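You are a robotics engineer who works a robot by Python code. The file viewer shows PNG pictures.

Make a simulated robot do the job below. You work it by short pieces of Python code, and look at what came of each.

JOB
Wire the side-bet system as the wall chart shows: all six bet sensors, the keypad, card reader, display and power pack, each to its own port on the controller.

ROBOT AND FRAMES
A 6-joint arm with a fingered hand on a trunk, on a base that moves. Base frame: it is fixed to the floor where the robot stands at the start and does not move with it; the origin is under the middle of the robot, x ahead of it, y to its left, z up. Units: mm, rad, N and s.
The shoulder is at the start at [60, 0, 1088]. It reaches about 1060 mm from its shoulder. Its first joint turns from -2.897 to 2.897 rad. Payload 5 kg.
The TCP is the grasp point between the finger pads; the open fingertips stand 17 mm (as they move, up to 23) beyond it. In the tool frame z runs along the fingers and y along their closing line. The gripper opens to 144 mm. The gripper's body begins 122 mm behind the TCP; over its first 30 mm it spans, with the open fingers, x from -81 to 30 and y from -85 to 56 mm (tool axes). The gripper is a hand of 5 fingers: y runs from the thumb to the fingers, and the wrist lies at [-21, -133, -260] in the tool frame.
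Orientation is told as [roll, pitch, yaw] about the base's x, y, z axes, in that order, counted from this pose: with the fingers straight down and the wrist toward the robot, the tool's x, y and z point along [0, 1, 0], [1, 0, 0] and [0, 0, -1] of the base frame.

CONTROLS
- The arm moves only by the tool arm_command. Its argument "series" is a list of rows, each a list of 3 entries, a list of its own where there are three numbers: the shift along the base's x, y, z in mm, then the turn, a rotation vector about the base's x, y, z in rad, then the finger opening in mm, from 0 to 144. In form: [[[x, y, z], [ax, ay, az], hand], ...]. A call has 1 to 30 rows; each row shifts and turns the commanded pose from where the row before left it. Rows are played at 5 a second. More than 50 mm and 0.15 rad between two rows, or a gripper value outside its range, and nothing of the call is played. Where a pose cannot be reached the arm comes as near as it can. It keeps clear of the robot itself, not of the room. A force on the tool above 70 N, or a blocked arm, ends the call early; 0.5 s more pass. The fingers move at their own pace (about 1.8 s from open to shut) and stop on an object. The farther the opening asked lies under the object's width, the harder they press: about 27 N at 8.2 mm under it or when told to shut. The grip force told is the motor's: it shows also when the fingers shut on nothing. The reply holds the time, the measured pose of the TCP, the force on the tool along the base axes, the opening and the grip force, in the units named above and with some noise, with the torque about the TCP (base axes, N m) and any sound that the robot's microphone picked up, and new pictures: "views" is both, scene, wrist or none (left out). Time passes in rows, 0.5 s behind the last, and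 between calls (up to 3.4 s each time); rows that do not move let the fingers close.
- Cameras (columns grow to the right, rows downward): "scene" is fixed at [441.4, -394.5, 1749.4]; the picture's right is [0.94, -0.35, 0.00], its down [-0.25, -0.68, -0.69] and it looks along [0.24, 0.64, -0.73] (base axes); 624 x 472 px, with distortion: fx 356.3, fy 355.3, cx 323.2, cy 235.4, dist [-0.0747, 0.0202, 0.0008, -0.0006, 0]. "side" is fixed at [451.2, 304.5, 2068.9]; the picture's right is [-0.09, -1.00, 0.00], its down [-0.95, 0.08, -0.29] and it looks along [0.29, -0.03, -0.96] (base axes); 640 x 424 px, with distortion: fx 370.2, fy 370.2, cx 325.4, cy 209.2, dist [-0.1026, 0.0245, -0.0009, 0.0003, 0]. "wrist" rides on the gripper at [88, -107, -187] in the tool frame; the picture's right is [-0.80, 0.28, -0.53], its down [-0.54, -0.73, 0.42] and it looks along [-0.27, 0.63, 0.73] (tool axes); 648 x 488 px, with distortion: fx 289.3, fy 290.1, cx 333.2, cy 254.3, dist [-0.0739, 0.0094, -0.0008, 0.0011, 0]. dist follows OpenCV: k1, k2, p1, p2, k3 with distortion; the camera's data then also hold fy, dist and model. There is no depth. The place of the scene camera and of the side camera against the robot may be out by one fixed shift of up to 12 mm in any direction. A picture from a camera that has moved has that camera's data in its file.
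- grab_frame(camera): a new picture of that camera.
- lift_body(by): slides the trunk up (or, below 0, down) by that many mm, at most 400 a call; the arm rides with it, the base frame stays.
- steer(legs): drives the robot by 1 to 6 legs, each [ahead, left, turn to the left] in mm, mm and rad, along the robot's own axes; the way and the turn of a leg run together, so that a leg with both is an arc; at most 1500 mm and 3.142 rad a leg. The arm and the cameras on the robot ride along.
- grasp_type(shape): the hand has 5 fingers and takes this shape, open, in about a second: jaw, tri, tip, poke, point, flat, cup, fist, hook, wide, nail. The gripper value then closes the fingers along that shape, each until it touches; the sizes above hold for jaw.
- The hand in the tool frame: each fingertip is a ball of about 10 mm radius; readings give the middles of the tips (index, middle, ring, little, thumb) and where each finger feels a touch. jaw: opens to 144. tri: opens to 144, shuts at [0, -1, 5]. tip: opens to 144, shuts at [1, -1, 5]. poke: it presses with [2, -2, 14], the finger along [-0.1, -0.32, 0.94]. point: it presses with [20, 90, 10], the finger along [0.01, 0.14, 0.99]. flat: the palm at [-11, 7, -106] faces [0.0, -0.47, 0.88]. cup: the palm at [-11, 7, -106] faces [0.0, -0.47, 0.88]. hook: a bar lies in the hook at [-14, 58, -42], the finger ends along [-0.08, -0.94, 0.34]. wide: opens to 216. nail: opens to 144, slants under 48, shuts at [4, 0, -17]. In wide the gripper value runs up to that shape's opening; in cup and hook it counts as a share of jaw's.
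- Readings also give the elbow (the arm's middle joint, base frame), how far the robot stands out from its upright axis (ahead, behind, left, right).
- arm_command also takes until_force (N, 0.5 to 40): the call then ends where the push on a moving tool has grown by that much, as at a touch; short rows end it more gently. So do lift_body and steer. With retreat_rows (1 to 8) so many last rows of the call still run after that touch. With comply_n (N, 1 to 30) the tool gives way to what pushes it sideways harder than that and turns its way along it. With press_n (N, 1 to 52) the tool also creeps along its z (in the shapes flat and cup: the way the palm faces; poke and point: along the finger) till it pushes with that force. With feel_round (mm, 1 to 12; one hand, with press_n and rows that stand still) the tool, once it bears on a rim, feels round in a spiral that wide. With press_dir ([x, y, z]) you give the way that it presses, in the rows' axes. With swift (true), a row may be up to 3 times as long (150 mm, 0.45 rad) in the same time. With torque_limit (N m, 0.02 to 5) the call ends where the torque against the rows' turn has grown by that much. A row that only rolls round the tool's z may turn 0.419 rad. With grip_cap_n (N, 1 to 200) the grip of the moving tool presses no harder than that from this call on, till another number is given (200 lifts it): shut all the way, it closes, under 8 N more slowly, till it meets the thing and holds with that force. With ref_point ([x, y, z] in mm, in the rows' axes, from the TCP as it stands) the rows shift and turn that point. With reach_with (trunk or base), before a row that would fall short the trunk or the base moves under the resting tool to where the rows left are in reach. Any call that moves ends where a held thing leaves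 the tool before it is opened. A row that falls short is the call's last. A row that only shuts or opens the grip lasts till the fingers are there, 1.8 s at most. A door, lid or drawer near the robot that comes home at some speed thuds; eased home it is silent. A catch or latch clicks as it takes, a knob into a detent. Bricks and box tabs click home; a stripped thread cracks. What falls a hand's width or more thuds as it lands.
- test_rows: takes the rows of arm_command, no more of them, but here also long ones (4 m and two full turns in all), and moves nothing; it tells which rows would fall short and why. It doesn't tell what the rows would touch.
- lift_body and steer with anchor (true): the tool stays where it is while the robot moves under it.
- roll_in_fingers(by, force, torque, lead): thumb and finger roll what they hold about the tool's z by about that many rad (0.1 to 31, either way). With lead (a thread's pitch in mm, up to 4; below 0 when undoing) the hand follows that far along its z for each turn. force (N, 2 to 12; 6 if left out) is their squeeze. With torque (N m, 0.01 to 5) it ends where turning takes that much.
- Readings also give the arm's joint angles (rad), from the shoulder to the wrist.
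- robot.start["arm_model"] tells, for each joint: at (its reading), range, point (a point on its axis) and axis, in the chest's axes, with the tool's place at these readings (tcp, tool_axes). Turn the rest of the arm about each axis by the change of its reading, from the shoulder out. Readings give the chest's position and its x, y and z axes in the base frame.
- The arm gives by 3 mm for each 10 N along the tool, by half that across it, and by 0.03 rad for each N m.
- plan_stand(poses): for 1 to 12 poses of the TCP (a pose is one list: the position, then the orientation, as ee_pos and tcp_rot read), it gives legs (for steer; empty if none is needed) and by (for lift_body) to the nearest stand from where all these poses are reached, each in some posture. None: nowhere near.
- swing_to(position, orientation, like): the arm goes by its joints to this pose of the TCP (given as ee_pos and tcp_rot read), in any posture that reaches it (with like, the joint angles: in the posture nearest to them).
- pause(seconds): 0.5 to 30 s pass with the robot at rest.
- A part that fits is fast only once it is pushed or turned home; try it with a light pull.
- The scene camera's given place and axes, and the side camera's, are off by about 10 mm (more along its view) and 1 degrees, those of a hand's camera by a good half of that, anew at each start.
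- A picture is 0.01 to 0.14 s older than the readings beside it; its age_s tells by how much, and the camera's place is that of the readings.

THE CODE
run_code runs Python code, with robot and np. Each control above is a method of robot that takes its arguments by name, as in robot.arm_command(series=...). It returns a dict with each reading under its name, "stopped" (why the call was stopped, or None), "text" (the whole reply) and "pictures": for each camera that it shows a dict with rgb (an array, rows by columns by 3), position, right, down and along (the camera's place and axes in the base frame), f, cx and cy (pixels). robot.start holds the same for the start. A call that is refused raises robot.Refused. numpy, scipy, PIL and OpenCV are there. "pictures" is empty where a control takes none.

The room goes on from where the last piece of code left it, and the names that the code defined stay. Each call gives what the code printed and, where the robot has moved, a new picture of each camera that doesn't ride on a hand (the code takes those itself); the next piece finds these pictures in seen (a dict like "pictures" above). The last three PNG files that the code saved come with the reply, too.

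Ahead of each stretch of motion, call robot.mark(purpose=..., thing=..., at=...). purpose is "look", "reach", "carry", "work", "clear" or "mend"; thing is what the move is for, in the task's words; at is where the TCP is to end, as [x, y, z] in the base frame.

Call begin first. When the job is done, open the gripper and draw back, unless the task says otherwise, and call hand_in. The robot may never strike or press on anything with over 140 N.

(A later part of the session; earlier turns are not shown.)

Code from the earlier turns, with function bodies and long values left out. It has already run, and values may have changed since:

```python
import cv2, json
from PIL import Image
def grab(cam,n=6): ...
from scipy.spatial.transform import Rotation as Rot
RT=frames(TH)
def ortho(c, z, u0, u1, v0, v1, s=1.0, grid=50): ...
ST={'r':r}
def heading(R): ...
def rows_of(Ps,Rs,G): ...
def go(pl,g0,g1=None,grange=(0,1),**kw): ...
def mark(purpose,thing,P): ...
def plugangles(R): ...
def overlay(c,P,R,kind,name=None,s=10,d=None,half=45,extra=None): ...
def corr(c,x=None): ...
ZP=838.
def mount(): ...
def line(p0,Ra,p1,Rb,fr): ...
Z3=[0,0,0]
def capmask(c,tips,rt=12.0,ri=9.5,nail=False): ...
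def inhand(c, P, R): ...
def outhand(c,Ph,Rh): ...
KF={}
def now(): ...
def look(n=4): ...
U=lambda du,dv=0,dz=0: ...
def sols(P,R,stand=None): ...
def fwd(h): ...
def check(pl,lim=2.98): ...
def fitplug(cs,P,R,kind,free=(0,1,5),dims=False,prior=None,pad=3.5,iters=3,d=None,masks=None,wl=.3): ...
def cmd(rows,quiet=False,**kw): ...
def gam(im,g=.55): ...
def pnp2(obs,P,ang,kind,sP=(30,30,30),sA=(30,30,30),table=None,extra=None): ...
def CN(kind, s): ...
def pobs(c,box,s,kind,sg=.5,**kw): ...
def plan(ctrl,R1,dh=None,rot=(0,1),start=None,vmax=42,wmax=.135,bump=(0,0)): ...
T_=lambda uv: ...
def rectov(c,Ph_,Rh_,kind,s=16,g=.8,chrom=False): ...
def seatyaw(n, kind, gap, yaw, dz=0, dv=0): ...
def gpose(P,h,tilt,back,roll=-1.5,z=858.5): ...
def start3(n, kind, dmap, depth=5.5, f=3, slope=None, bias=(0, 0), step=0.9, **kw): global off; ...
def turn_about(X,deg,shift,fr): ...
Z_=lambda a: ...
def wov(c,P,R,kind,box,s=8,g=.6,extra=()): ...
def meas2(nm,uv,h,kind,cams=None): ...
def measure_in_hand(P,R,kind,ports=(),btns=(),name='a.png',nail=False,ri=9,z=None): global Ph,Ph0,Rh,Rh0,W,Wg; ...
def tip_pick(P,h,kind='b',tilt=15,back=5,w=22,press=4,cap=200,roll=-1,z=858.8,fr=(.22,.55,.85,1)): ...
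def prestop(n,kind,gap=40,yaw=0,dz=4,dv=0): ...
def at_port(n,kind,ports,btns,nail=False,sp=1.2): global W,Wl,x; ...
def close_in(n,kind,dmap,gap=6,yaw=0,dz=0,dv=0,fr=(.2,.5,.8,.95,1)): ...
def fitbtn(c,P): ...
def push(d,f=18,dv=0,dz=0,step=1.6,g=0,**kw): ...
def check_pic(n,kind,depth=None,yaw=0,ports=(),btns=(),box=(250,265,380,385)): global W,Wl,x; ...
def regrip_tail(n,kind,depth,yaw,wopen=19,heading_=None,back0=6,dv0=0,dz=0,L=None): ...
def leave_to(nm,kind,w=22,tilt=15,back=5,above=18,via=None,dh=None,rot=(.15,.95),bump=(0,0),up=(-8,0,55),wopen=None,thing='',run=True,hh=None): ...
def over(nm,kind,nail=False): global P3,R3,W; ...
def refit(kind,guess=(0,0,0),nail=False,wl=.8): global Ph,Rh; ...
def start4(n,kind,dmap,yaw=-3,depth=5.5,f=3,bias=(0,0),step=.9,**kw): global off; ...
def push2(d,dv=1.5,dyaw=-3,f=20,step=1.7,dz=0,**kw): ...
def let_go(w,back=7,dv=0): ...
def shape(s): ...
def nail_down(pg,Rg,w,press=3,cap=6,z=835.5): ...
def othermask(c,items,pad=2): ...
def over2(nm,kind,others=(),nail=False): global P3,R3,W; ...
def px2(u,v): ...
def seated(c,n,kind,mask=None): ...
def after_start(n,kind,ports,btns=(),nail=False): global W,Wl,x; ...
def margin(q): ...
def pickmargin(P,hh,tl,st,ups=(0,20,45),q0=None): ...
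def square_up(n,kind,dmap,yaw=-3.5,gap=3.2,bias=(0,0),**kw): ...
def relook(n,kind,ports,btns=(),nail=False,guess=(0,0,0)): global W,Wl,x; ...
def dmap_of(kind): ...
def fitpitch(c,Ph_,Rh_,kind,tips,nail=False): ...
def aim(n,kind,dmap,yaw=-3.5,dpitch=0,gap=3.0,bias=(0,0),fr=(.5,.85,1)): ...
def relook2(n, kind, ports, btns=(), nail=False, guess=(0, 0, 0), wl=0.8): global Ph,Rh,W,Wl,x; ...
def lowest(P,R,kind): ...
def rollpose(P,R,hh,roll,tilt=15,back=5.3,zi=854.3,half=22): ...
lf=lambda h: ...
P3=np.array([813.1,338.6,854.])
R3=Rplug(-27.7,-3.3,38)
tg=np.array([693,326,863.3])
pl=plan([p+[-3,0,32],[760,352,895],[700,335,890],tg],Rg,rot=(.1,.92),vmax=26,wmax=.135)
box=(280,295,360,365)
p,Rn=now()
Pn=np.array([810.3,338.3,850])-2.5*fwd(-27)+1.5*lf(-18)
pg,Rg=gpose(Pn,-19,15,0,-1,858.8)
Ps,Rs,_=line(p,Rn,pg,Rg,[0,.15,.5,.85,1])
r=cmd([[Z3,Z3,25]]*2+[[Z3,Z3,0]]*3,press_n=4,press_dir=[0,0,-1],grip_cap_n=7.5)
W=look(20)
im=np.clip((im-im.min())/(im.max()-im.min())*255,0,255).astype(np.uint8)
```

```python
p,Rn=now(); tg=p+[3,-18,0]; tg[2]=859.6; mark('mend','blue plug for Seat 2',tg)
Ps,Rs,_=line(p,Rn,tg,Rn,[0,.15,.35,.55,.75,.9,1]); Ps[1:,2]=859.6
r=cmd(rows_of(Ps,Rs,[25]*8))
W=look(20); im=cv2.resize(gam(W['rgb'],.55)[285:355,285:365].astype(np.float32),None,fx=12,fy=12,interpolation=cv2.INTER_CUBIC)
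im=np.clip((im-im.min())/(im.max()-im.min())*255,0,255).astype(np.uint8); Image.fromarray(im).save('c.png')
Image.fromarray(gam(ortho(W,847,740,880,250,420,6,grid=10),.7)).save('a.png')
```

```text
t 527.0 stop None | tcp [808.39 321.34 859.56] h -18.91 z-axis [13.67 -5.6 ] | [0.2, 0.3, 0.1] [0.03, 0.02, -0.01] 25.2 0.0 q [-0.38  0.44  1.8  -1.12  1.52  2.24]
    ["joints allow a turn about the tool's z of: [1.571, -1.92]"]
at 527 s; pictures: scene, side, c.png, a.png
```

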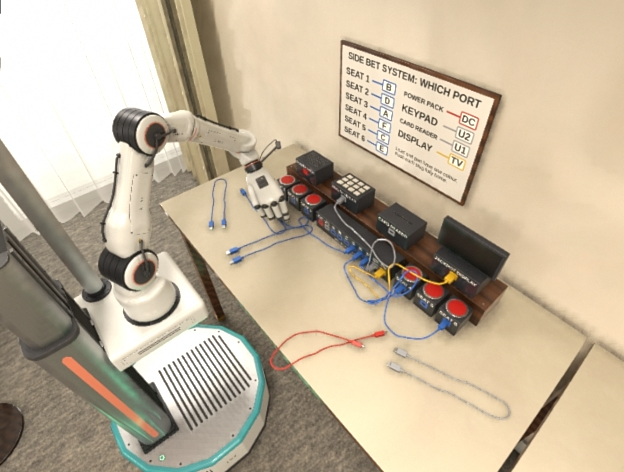

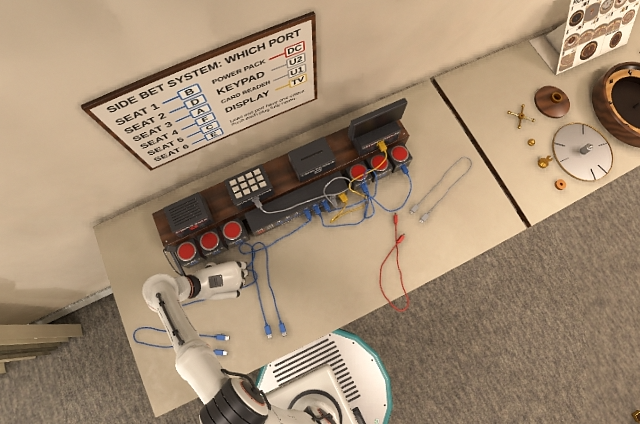

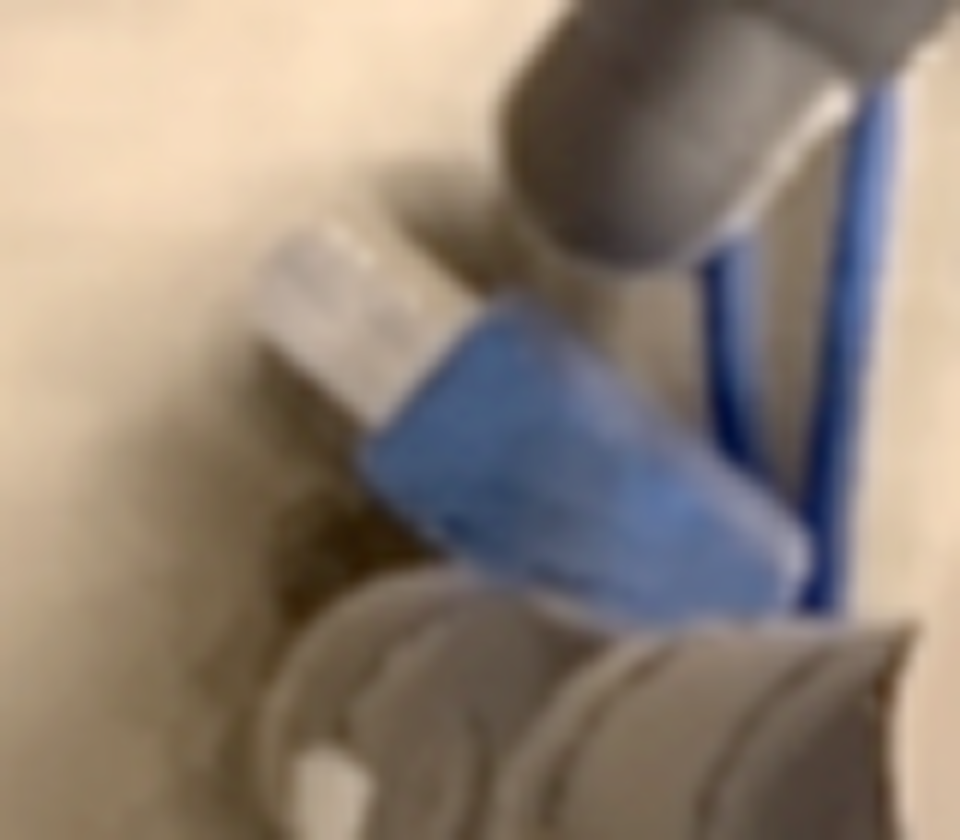

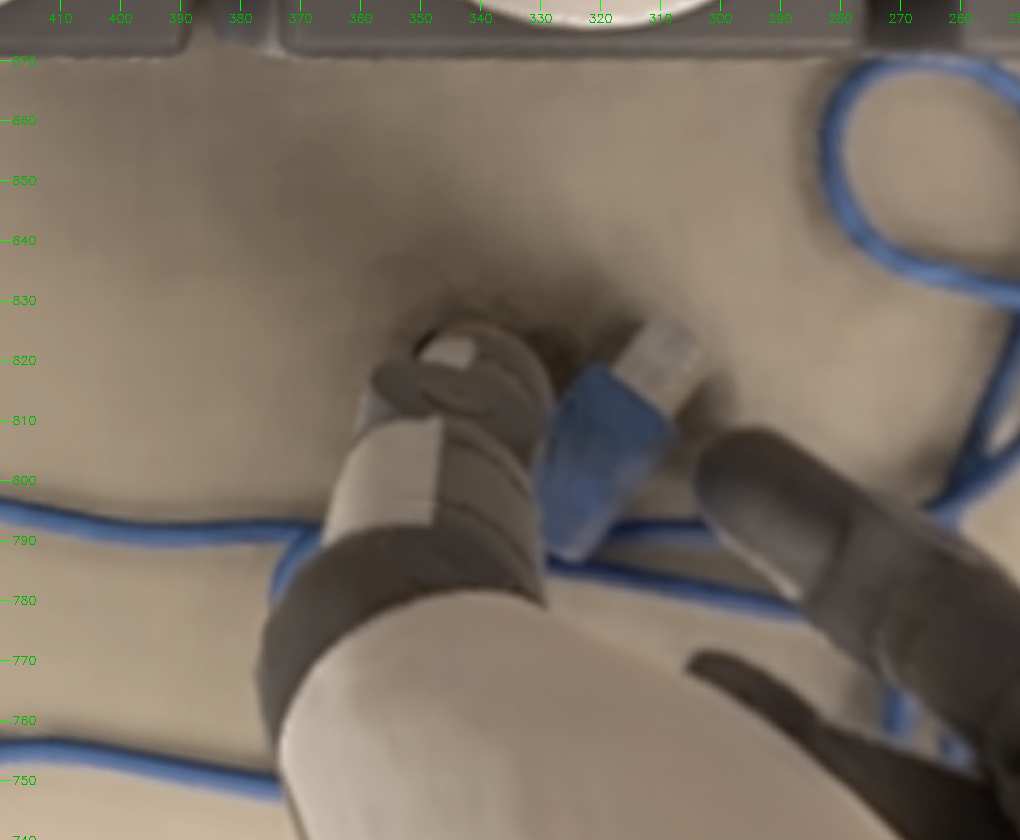

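```python
box=(285,285,365,355)
ob=pobs(W,box,12,'b',.6,bfxu=(530,280),bfnu=(490,305),bfnd=(352,455),brxu=(815,535),brnu=(790,590),tfxu=(360,185),tfnu=(318,212),tfnd=(240,285))
P3,R3,f=pnp2([ob],[804,324,856],[-38,-8,50],'b',sA=(30,6,6),table=.3); print(P3.round(1),plugangles(R3).round(1),f[:16].round(1))
Image.fromarray(wov(W,P3,R3,'b',box,12)).save('a.png')
print((P3+np.array([CN('b',k) for k in('bfxu','brxu','bfxd','brxd','bfnd','brnd','bfnu','brnu')])@R3.T).round(1))
```

```text
[805.  324.4 853.8] [-39.6   0.4  46.1] [-0.9 -0.2 -1.3  1.2  1.7 -0.8 -0.8 -0.2 -0.8 -0.4  0.3  0.6  0.6 -0.2  2.3  0.5]
[[809.  308.5 852.6]
 [788.7 325.3 852.4]
 [814.6 315.2 844.2]
 [794.3 331.9 844. ]
 [821.3 323.4 855.3]
 [801.1 340.2 855.1]
 [815.7 316.8 863.7]
 [795.5 333.6 863.5]]
at 527 s; pictures: a.png
```

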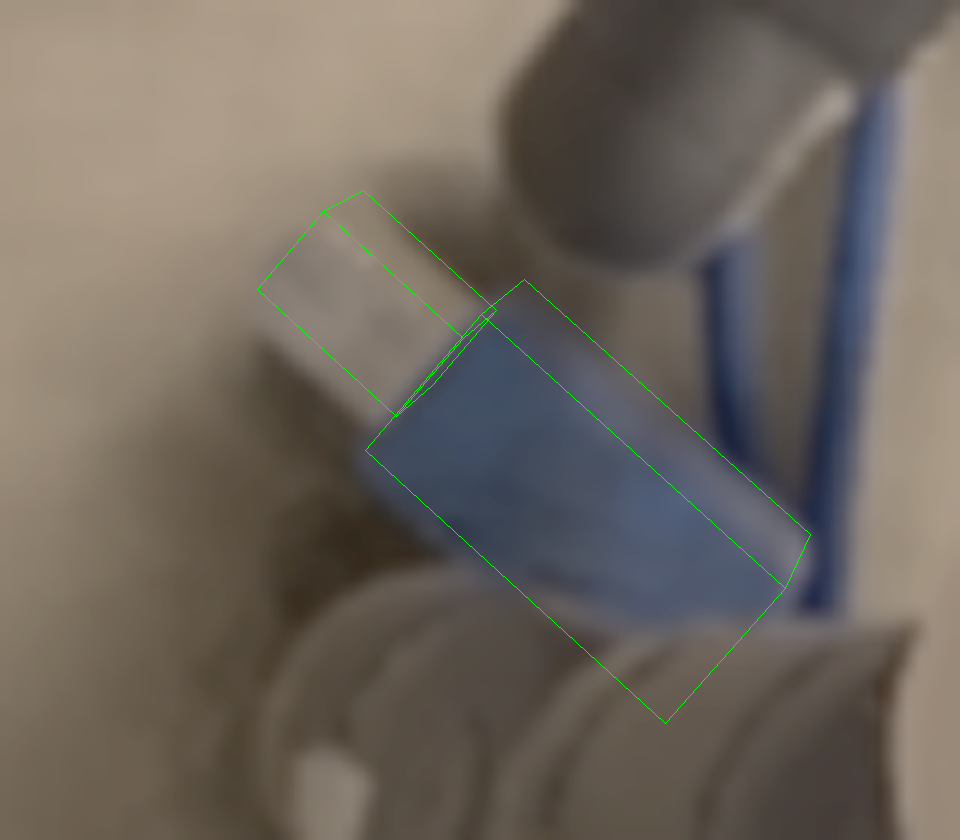

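```python
p,Rn=now(); hh=-21; Rg=gpose(P3,hh,15,0,24)[1]; IX=np.array([1,19.8,5.6])
I0=np.r_[P3[:2],854.6]+1.5*fwd(-40)-23*lf(hh); pg=I0-Rg@IX; print(I0.round(1),pg.round(1),(pg+Rg@[0,-21,4]).round(1),[q.round(2) for q in sols(pg,Rg)])
mark('mend','blue plug for Seat 2',pg)
# turn about the index finger, a little above the table
Ic=p+Rn@[1,22.5,5.6]; print(Ic.round(1)); rv=Rot.from_matrix(Rg@Rn.T).as_rotvec(); fr=[0,.12,.38,.66,.9,1,1]; dz=[0,5,8,8,6,3,.3]
Rs=np.array([Rot.from_rotvec(rv*f).as_matrix()@Rn for f in fr]); Ps=np.array([Ic+(I0-Ic)*f+[0,0,z_]-R_@(np.array([1,22.5,5.6])+(IX-[1,22.5,5.6])*(f>.8)) for f,z_,R_ in zip(fr,dz,Rs)])
r=cmd(rows_of(Ps,Rs,[25,25,25,25,20,20,20]),grip_cap_n=6); print(r['fingertips'][0],r['fingertips'][4])
W=look(12); Image.fromarray(wov(W,P3,R3,'b',box,12)).save('a.png')
```

```text
[797.9 301.9 854.6] [799.5 318.3 867.1] [805.8 338.1 871.8] [array([-0.19,  0.18,  2.06, -0.71,  1.  ,  2.18])]
[803.3 299.2 854.7]
t 528.7 stop None | tcp [799.23 318.14 867.04] h -20.93 z-axis [21.   16.88] | [-0.7, -1.2, -0.8] [-0.02, -0.03, 0.0] 20.1 0.0 q [-0.19  0.17  2.06 -0.71  1.    2.18]
    ["joints allow a turn about the tool's z of: [2.618, -0.873]"]
[1.3, 19.5, 5.8] [-0.3, -21.2, 3.7]
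at 529 s; pictures: scene, side, a.png
```

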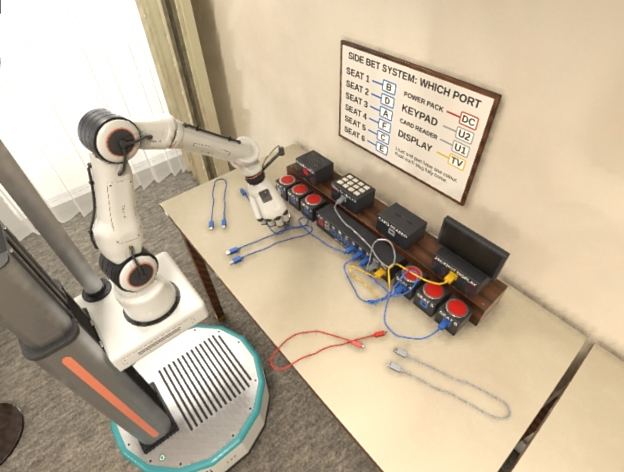

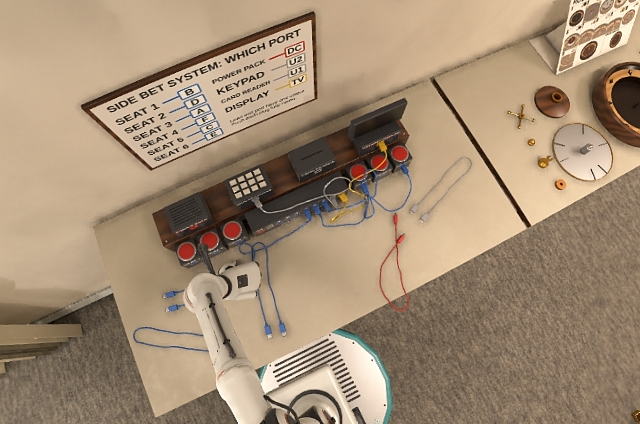

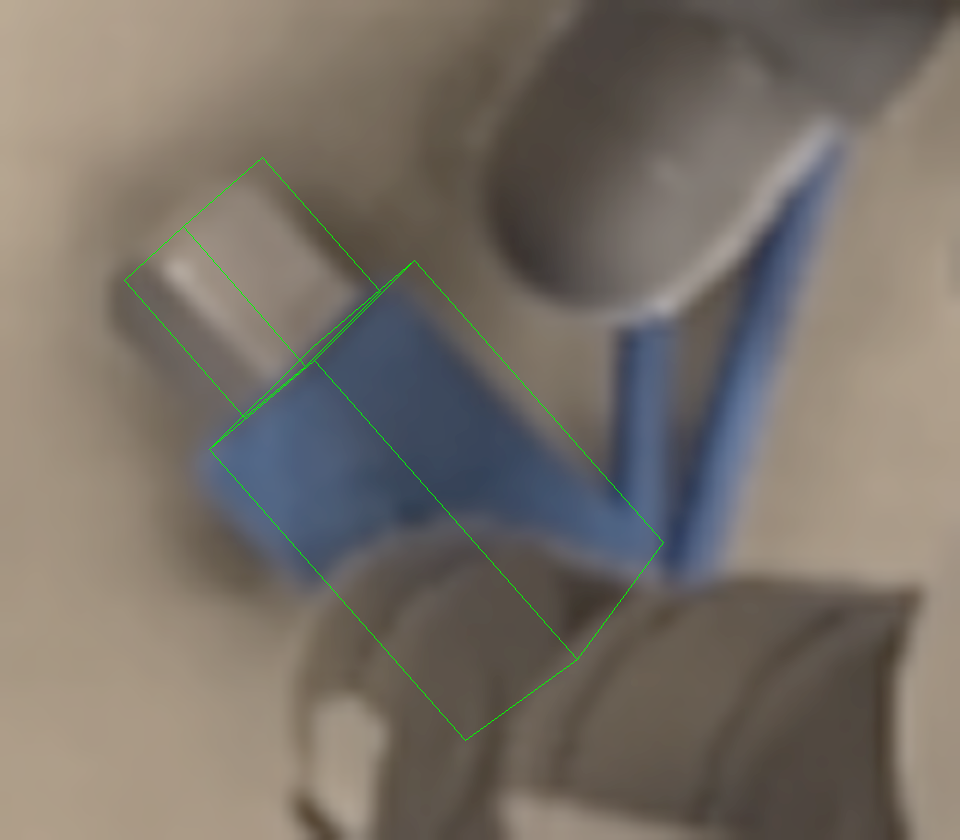

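```python
r=cmd([[U(.5,1.5,-1.2),Z3,20]]+[[Z3,Z3,0]]*3,press_n=4,press_dir=[0,0,-1],grip_cap_n=6); print(r['fingertips'][0],r['fingertips'][4])
W=look(16); Image.fromarray(wov(W,P3,R3,'b',box,12)).save('a.png')
```

```text
t 530.6 stop None | tcp [799.76 319.74 862.23] h -20.90 z-axis [20.99 16.88] | [-1.0, 0.9, 4.6] [0.05, -0.01, -0.04] 10.5 4.9 q [-0.2   0.18  2.06 -0.71  0.99  2.19]
    ['mean force: [-1.15, 0.34, 4.93]', 'touch: [[1.9, 6.2, 11.5], -, -, -, [-2.7, -8.5, 9.1]]', "joints allow a turn about the tool's z of: [2.618, -0.873]"]
[2.3, 11.6, 4.1] [-0.2, -14.8, 4.4]
at 531 s; pictures: scene, side, a.png
```

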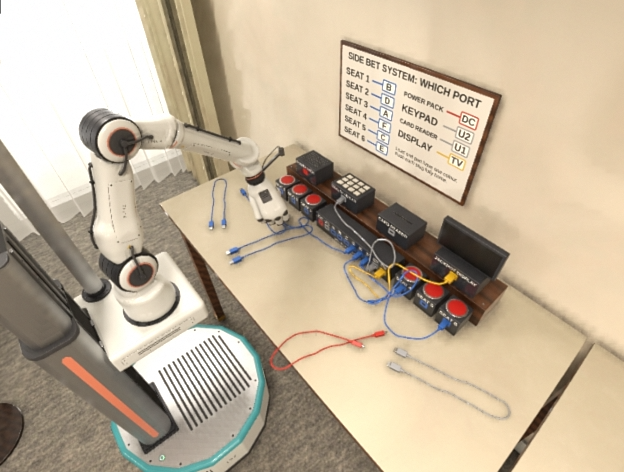

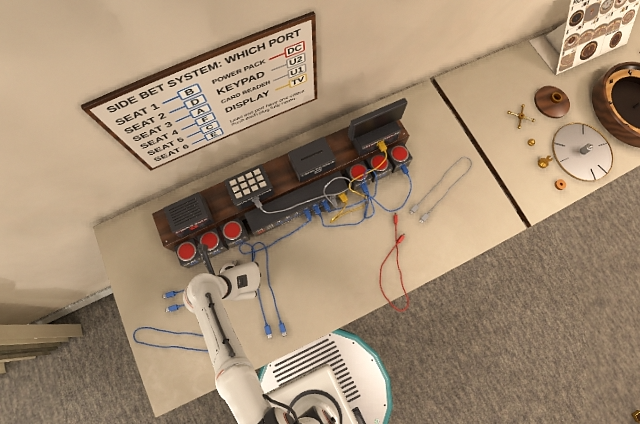

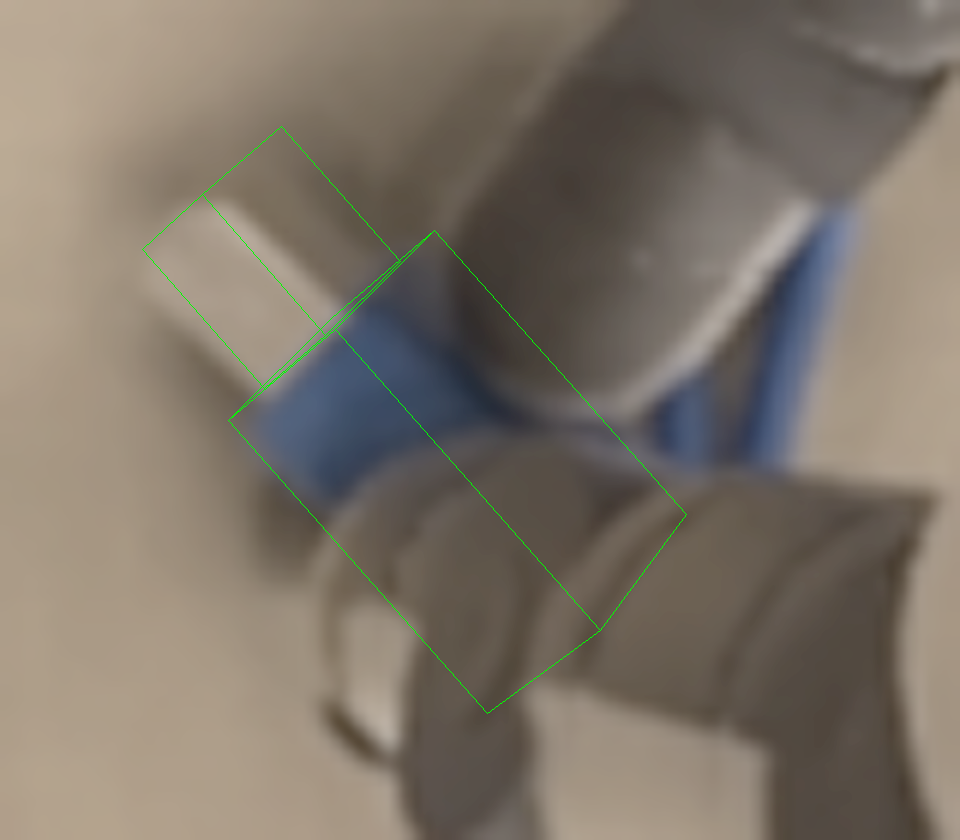

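```python
p,Rn=now(); hh=-24; Rg=gpose(P3,hh,15,0,11)[1]; IX=np.array([1,21.5,5.6])
I0=np.array([805.5,325,855.3])+3*fwd(-40)-22*lf(hh); pg=I0-Rg@IX; print(I0.round(1),pg.round(1),(pg+Rg@[0,-23,4]).round(1))
Ps,Rs,_=line(p+[0,0,6],Rn,pg,Rg,[0,.4,.8,1]); Ps[0]=p
r=cmd(rows_of(Ps,Rs,[0,23.5,23.5,23.5,23.5]),grip_cap_n=6); print(r['fingertips'][0],r['fingertips'][4])
W=look(20); Image.fromarray(wov(W,P3,R3,'b',box,12)).save('a.png')
```

```text
[798.8 303.  855.3] [803.8 322.7 864.3] [813.2 344.1 864.8]
t 531.9 stop None | tcp [803.83 322.83 864.58] h -24.04 z-axis [17.68  4.07] | [0.5, 0.7, -0.4] [0.01, -0.02, 0.03] 22.5 0.1 q [-0.31  0.32  1.9  -0.93  1.33  2.28]
    ["joints allow a turn about the tool's z of: [1.745, -1.571]"]
[0.8, 20.9, 6.0] [0.1, -22.9, 3.8]
at 532 s; pictures: scene, side, a.png
```

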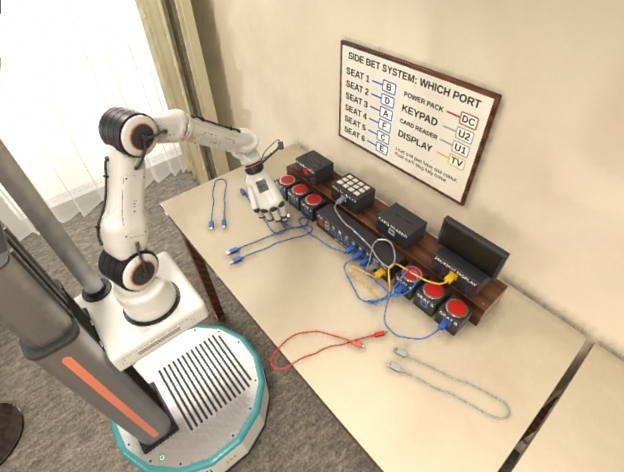

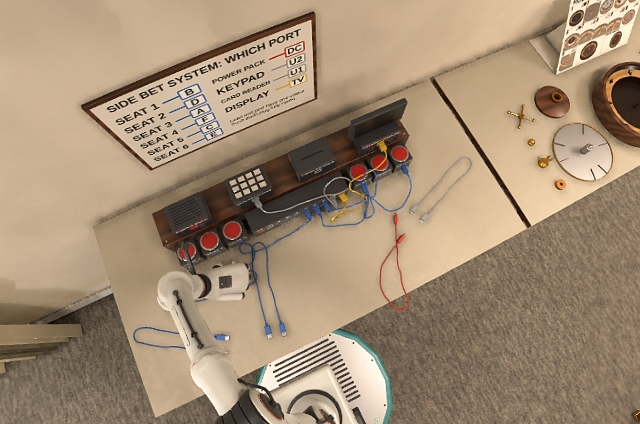

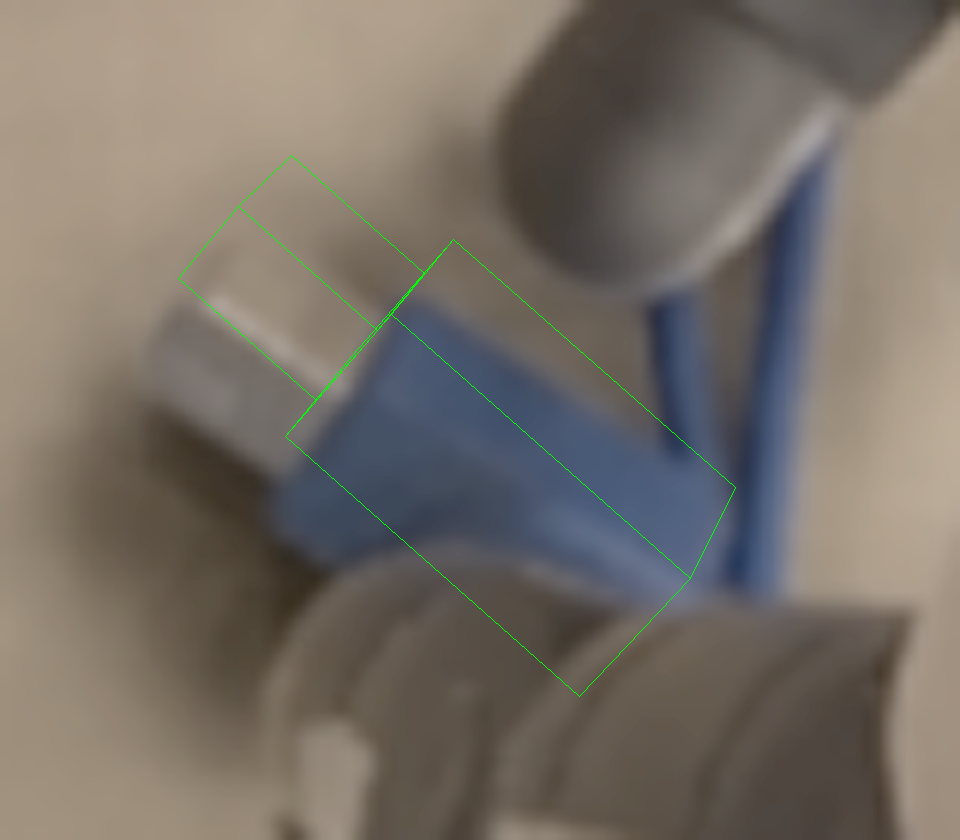

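```python
r=cmd([[U(.6,1.3,-2.2),Z3,23.5],[Z3,Z3,23.5]]+[[Z3,Z3,0]]*3,press_n=4,press_dir=[0,0,-1],grip_cap_n=6); print(r['fingertips'][0],r['fingertips'][4])
W=look(16); im=cv2.resize(gam(W['rgb'],.55)[285:355,285:365].astype(np.float32),None,fx=12,fy=12,interpolation=cv2.INTER_CUBIC)
im=np.clip((im-im.min())/(im.max()-im.min())*255,0,255).astype(np.uint8); Image.fromarray(im).save('c.png')
```

```text
t 533.8 stop None | tcp [804.27 324.08 859.2 ] h -24.06 z-axis [17.67  4.1 ] | [0.0, -0.8, 3.4] [-0.01, 0.03, 0.0] 17.0 4.7 q [-0.31  0.33  1.9  -0.93  1.32  2.29]
    ['mean force: [-0.11, -0.79, 2.96]', 'touch: [[-0.1, 10.0, 10.4], -, -, -, [-1.8, -10.3, 8.6]]', "joints allow a turn about the tool's z of: [1.745, -1.571]"]
[0.3, 16.3, 5.1] [-0.3, -19.1, 4.5]
at 534 s; pictures: scene, side, c.png
```

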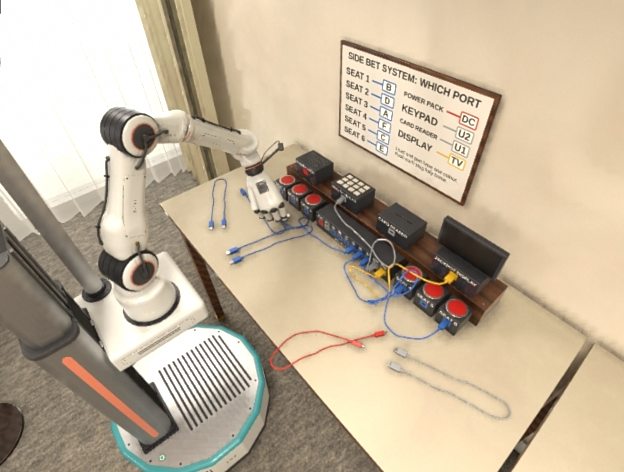

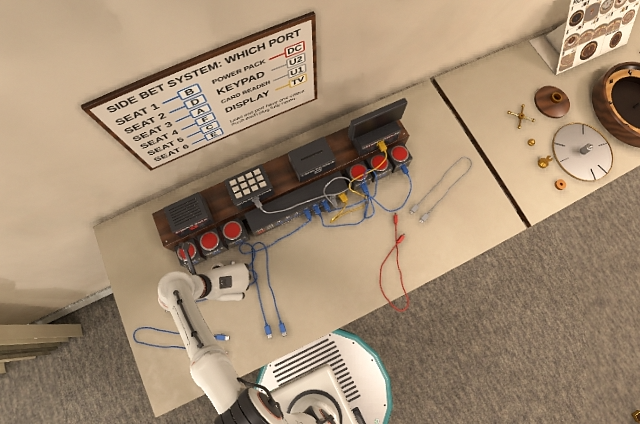

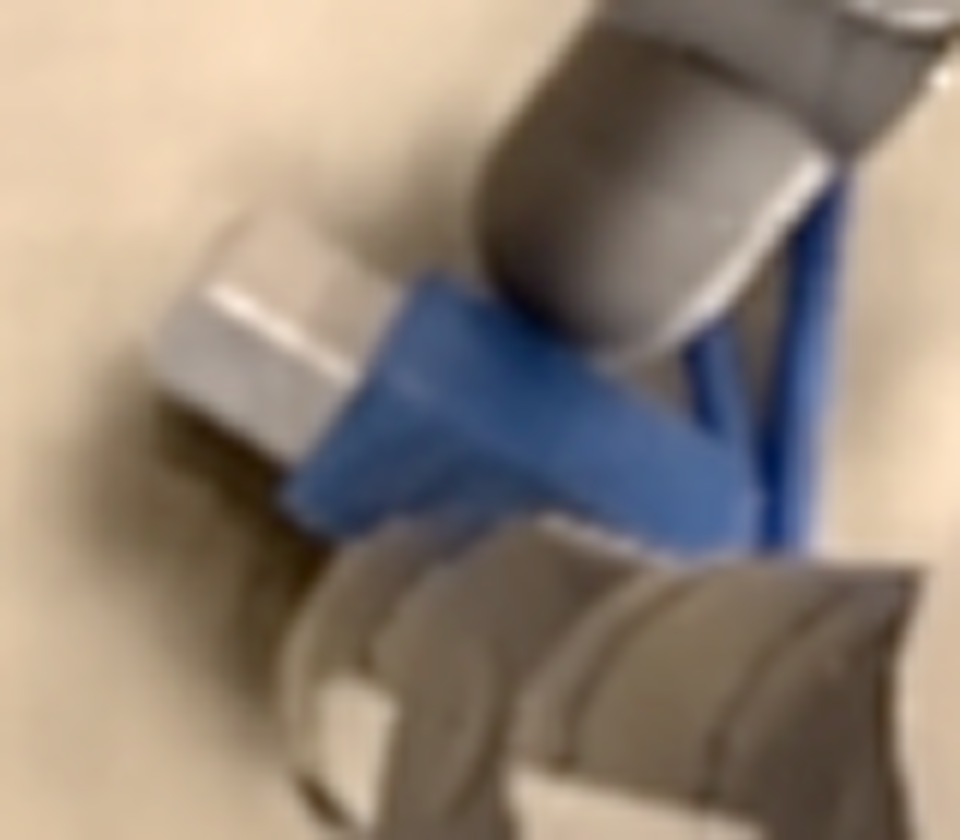

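```python
p,Rn=now(); Rg=gpose(P3,-22,15,0,-1)[1]; IX=np.array([.5,16,5.2]); Ic=p+Rn@IX; rv=Rot.from_matrix(Rg@Rn.T).as_rotvec(); fr=np.array([0,.15,.35,.55,.75,.9,1,1])
Rs=np.array([Rot.from_rotvec(rv*f).as_matrix()@Rn for f in fr]); Ps=np.array([Ic+[0,0,1.2*f]-R_@IX for f,R_ in zip(fr,Rs)]); print(Ps[-1])
r=cmd(rows_of(Ps,Rs,[0]*len(Ps)),press_n=5,press_dir=[0,0,-1],grip_cap_n=11); print(r['fingertips'][0],r['fingertips'][4])
W=look(16); im=cv2.resize(gam(W['rgb'],.55)[285:355,285:365].astype(np.float32),None,fx=12,fy=12,interpolation=cv2.INTER_CUBIC)
im=np.clip((im-im.min())/(im.max()-im.min())*255,0,255).astype(np.uint8); Image.fromarray(im).save('c.png')
```

```text
[805.03 325.17 857.27]
t 535.7 stop None | tcp [805.07 325.28 857.07] h -21.98 z-axis [13.39 -6.47] | [-1.7, 2.0, 6.6] [0.04, -0.01, -0.01] 13.8 10.8 q [-0.39  0.46  1.78 -1.11  1.57  2.26]
    ['touch: [[2.0, 6.2, 7.9], -, -, -, [-0.5, -11.2, 7.8]]', "joints allow a turn about the tool's z of: [1.396, -1.92]"]
[2.3, 14.4, 5.0] [0.7, -19.1, 3.8]
at 536 s; pictures: scene, side, c.png
```

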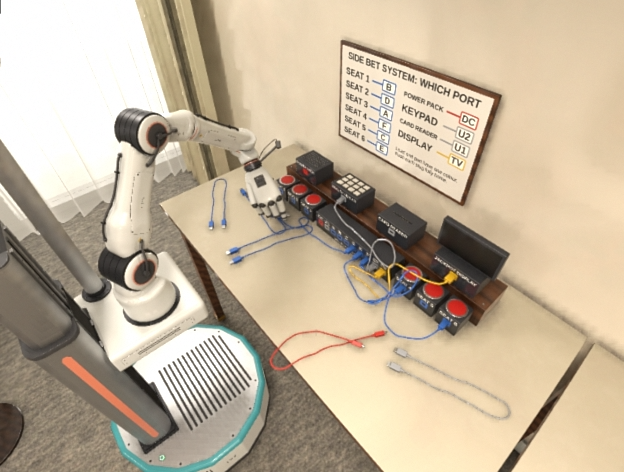

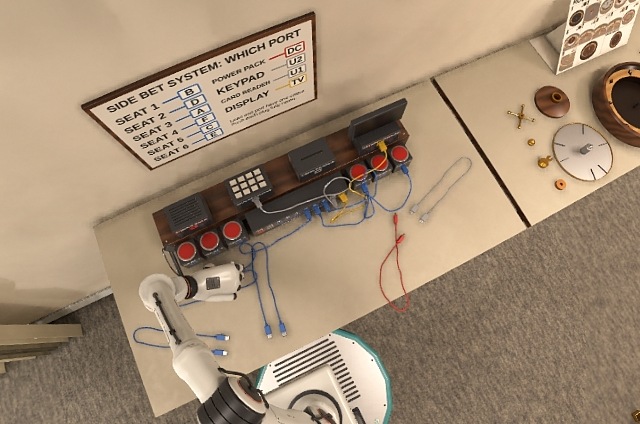

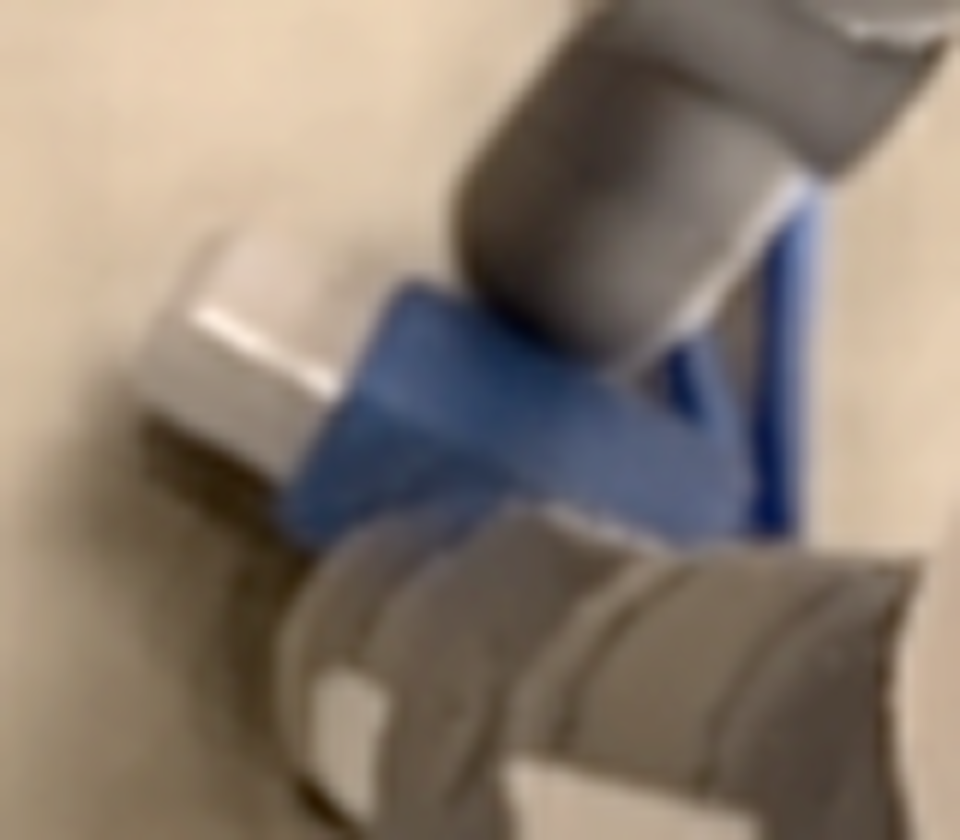

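```python
r=cmd([[Z3,Z3,0]]*6,press_n=3,press_dir=[0,0,-1],grip_cap_n=200); print(r['fingertips'][0],r['fingertips'][4])
W=look(16); im=cv2.resize(gam(W['rgb'],.55)[285:355,285:365].astype(np.float32),None,fx=12,fy=12,interpolation=cv2.INTER_CUBIC)
im=np.clip((im-im.min())/(im.max()-im.min())*255,0,255).astype(np.uint8); Image.fromarray(im).save('c.png')
```

```text
t 537.0 stop None | tcp [805.06 325.47 858.15] h -21.97 z-axis [13.4  -6.47] | [0.7, 0.8, 4.0] [0.04, 0.03, 0.0] 15.0 13.4 q [-0.39  0.46  1.78 -1.11  1.58  2.26]
    ['mean force: [0.25, 1.71, 3.51]', 'touch: [[1.6, 7.4, 7.2], -, -, -, [-0.5, -11.0, 6.3]]', "joints allow a turn about the tool's z of: [1.396, -1.92]"]
[2.3, 14.2, 4.8] [-0.4, -17.6, 4.3]
at 537 s; pictures: scene, side, c.png
```

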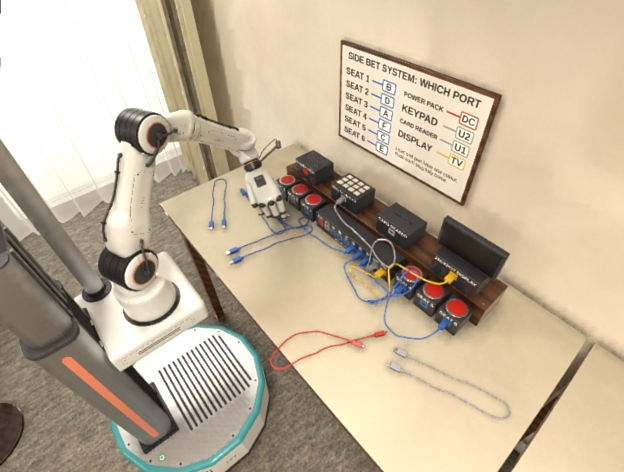

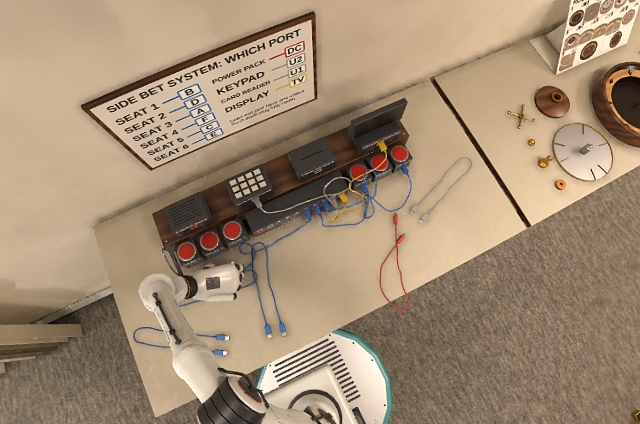

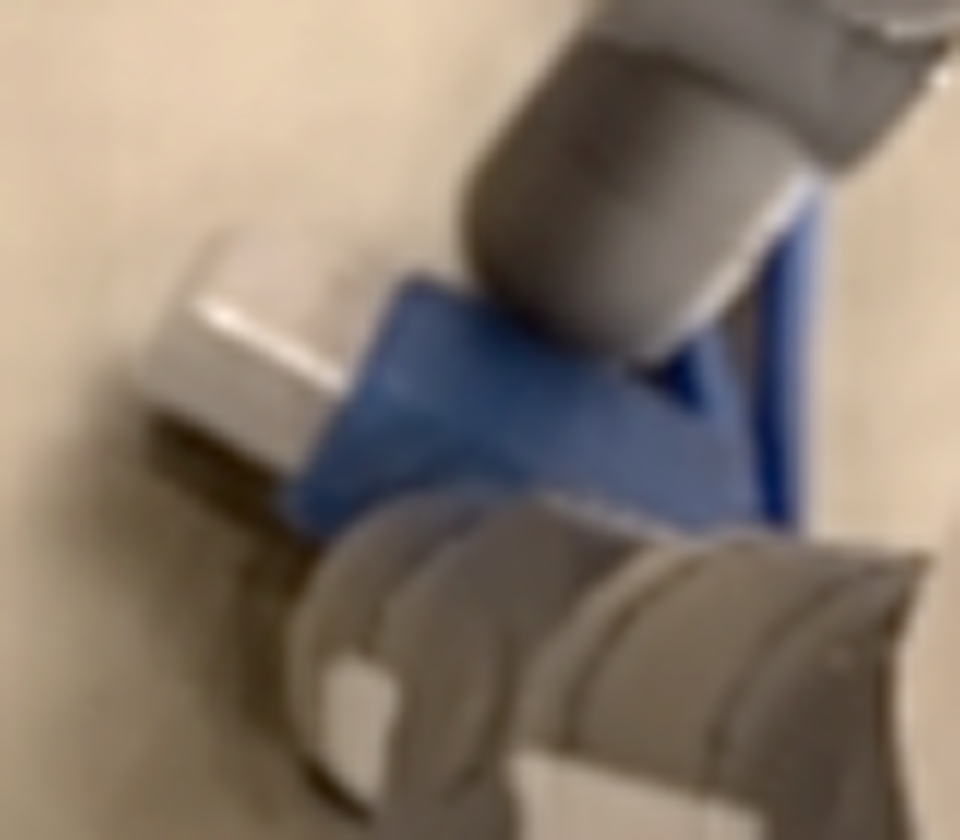

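```python
W=look(30); Wg=W
ob=pobs(W,box,12,'b',.6,bfxu=(418,272),bfnu=(362,382),bfnd=(275,512),brxu=(755,455),tfxu=(238,200),tfnu=(183,298),tfnd=(122,378))
P3,R3,f=pnp2([ob],[806,325,853],[-27,-1,28],'b',sA=(30,5,6),table=.3); print(P3.round(1),plugangles(R3).round(1),f[:14].round(1))
m=capmask(W,ST['r']['fingertips'],11,8.5); out=[wov(W,P3,R3,'b',box,9)]
for wl in (.5,1.5):
    P_,R_=P3.copy(),R3.copy()
    for k in range(2):
        P_,R_,d_,e_=fitplug(W,P_,R_,'b',free=(0,1,3,4,5),masks=[m],wl=wl,iters=1,prior=(9,9,9,6,3,9))
        cpos=RT@W['position']; P_=P_+(cpos-P_)*(ZP-lowest(P_,R_,'b'))/(cpos-P_)[2]
    print(P_.round(1),plugangles(R_).round(1),round(e_,2))
out.append(wov(W,P_,R_,'b',box,9)); Image.fromarray(np.hstack(out)).save('a.png')
p,Rn=KF['true']; print([(R3.T@(p+Rn@ST['r']['fingertips'][i]-P3)).round(1) for i in (0,4)])
```

```text
[806.9 328.9 853. ] [-29.8  -0.6  26.9] [-0.1 -1.  -0.8  0.1  0.6  0.  -0.6  0.3 -0.3  1.8 -0.  -0.   2.5 -0.5]
[806.7 329.  861.8] [-27.5 -35.6   0.7] 1.82
[805.2 327.5 858.7] [-29.5 -25.6   5.3] 2.18
[array([  5.1, -14. ,   9.9]), array([-1.8, 13.4, -5. ])]
at 537 s; pictures: a.png
```

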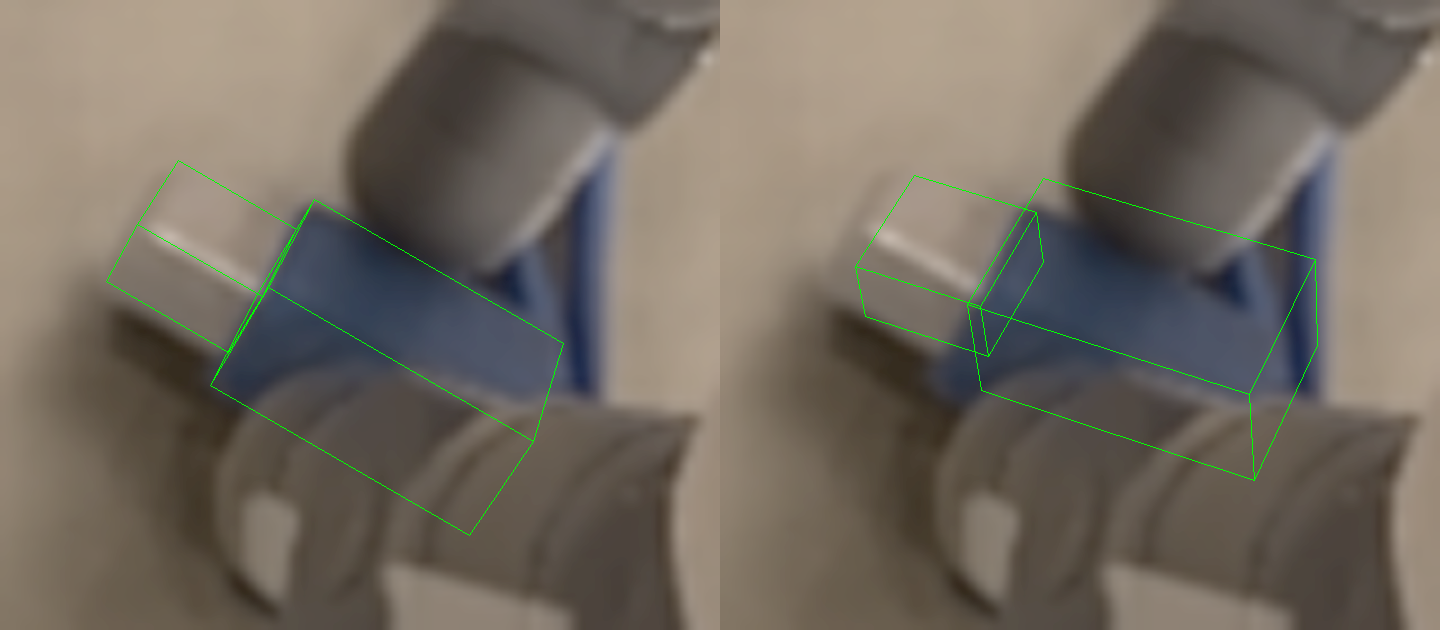

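```python
Ph,Rh=inhand(W,P3+R3@[0,.3,-.2],R3); Ph0,Rh0=Ph.copy(),Rh.copy()
pt,Rt=prestop('S2','b',14,yaw=-4,dz=0); p,Rn=now(); t,M=mount()
print(pt.round(1),heading(Rt),'wrist',(pt+Rt@[-21,-133,-260]).round(0),'cam',(pt+Rt@t).round(0))
pl=plan([p+[0,0,18],pt+[-14,-4,0],pt],Rt,rot=(.3,1),vmax=12,wmax=.1)
if check(pl):
    mark('carry','blue sensor lead plug to Seat 2',pt+[18,0,0]); r=go(pl,0,grip_cap_n=14); print(r['fingertips'][0],r['fingertips'][4])
    W=look(24); Image.fromarray(cv2.resize(gam(W['rgb'],.7),None,fx=1.6,fy=1.6,interpolation=cv2.INTER_CUBIC)).save('c.png')
    Image.fromarray(np.hstack([wov(W,*outhand(W,Ph,Rh),'b',box,9),rectov(W,Ph,Rh,'b',s=630/56)[:630]])).save('a.png')
```

```text
[832.4 350.  885.7] 10.140095149122885 wrist [ 740.  577. 1045.] cam [ 865.  542. 1014.]
rows 10 maxerr 0.0 max dq 0.08 qmax [-0.39  0.58  1.78 -1.11  1.79  2.26] qmin [-0.57  0.45  1.71 -1.62  1.58  2.02] end [-0.57  0.58  1.75 -1.62  1.79  2.02]
t 539.5 stop None | tcp [832.12 349.83 885.46] h 10.13 z-axis [ 13.75 -25.07] | [-0.1, -0.1, 0.1] [-0.04, -0.06, 0.0] 7.3 5.8 q [-0.57  0.57  1.76 -1.62  1.8   2.02]
    ['touch: [[-2.5, 7.9, 13.5], -, -, -, [-0.7, -5.0, 8.5]]', "joints allow a turn about the tool's z of: [1.745, -1.92]"]
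[2.2, 8.3, 3.8] [0.5, -11.2, 3.1]
at 540 s; pictures: scene, side, c.png, a.png
```

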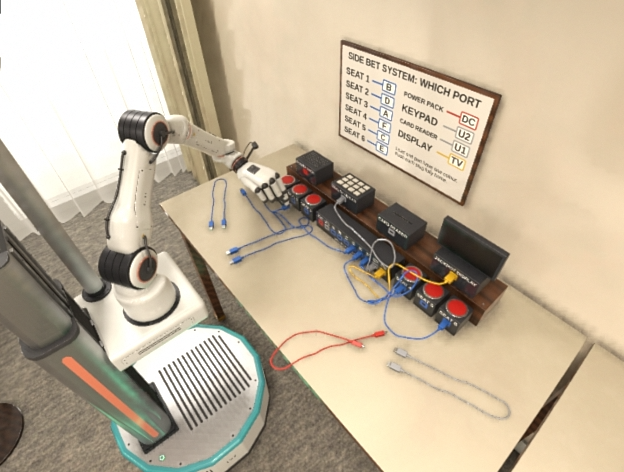

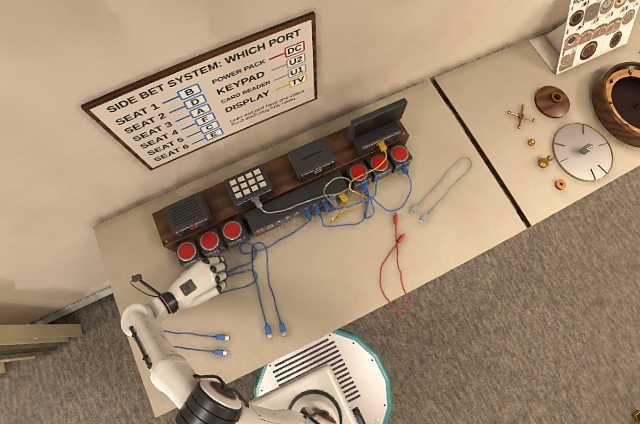

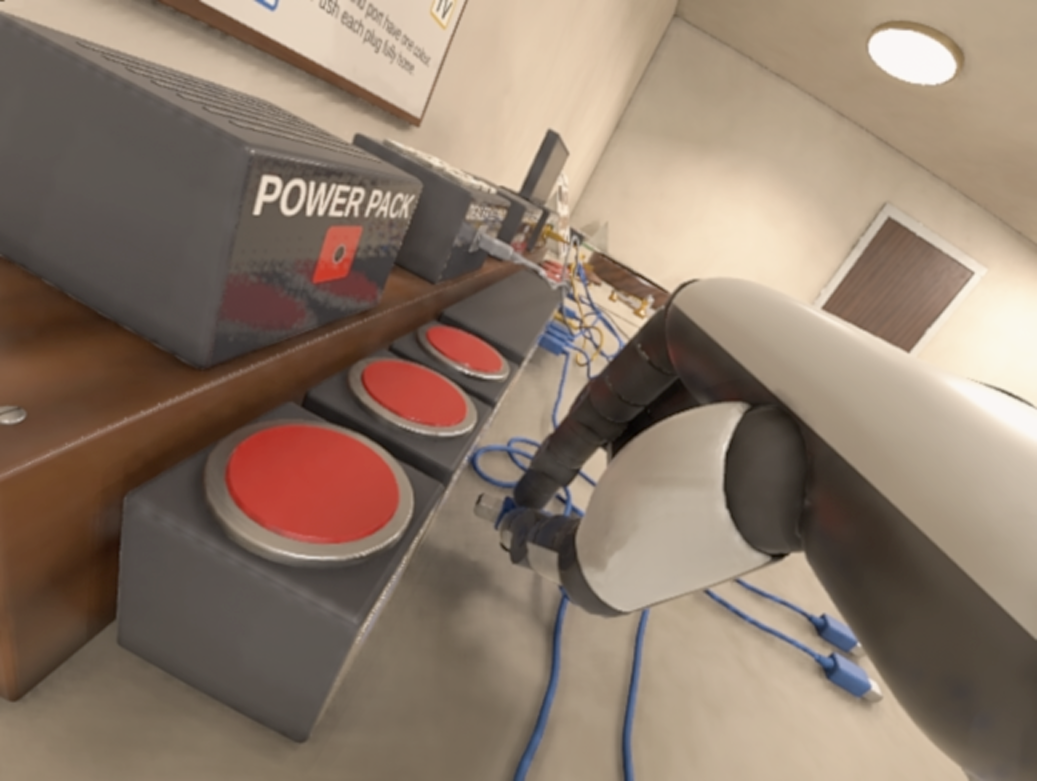

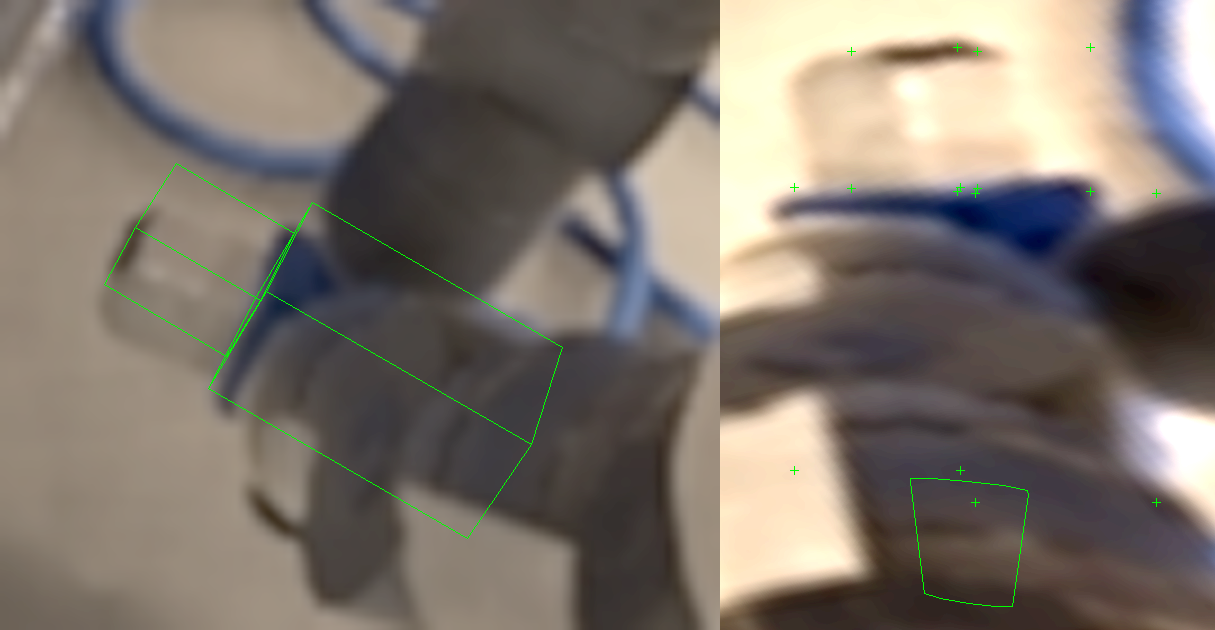

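```python
S=corr(grab('scene',40)); D=corr(grab('side',40)); Pq,Rq=outhand(W,Ph,Rh)
Image.fromarray(np.hstack([overlay(c,Pq,Rq,'b',s=12,half=30) for c in (S,D)])).save('b.png')
im=cv2.resize(gam(W['rgb'],.55)[285:355,285:365].astype(np.float32),None,fx=12,fy=12,interpolation=cv2.INTER_CUBIC)
im=np.clip((im-im.min())/(im.max()-im.min())*255,0,255).astype(np.uint8); Image.fromarray(im).save('c.png')
```

```text
at 540 s; pictures: b.png, c.png
```

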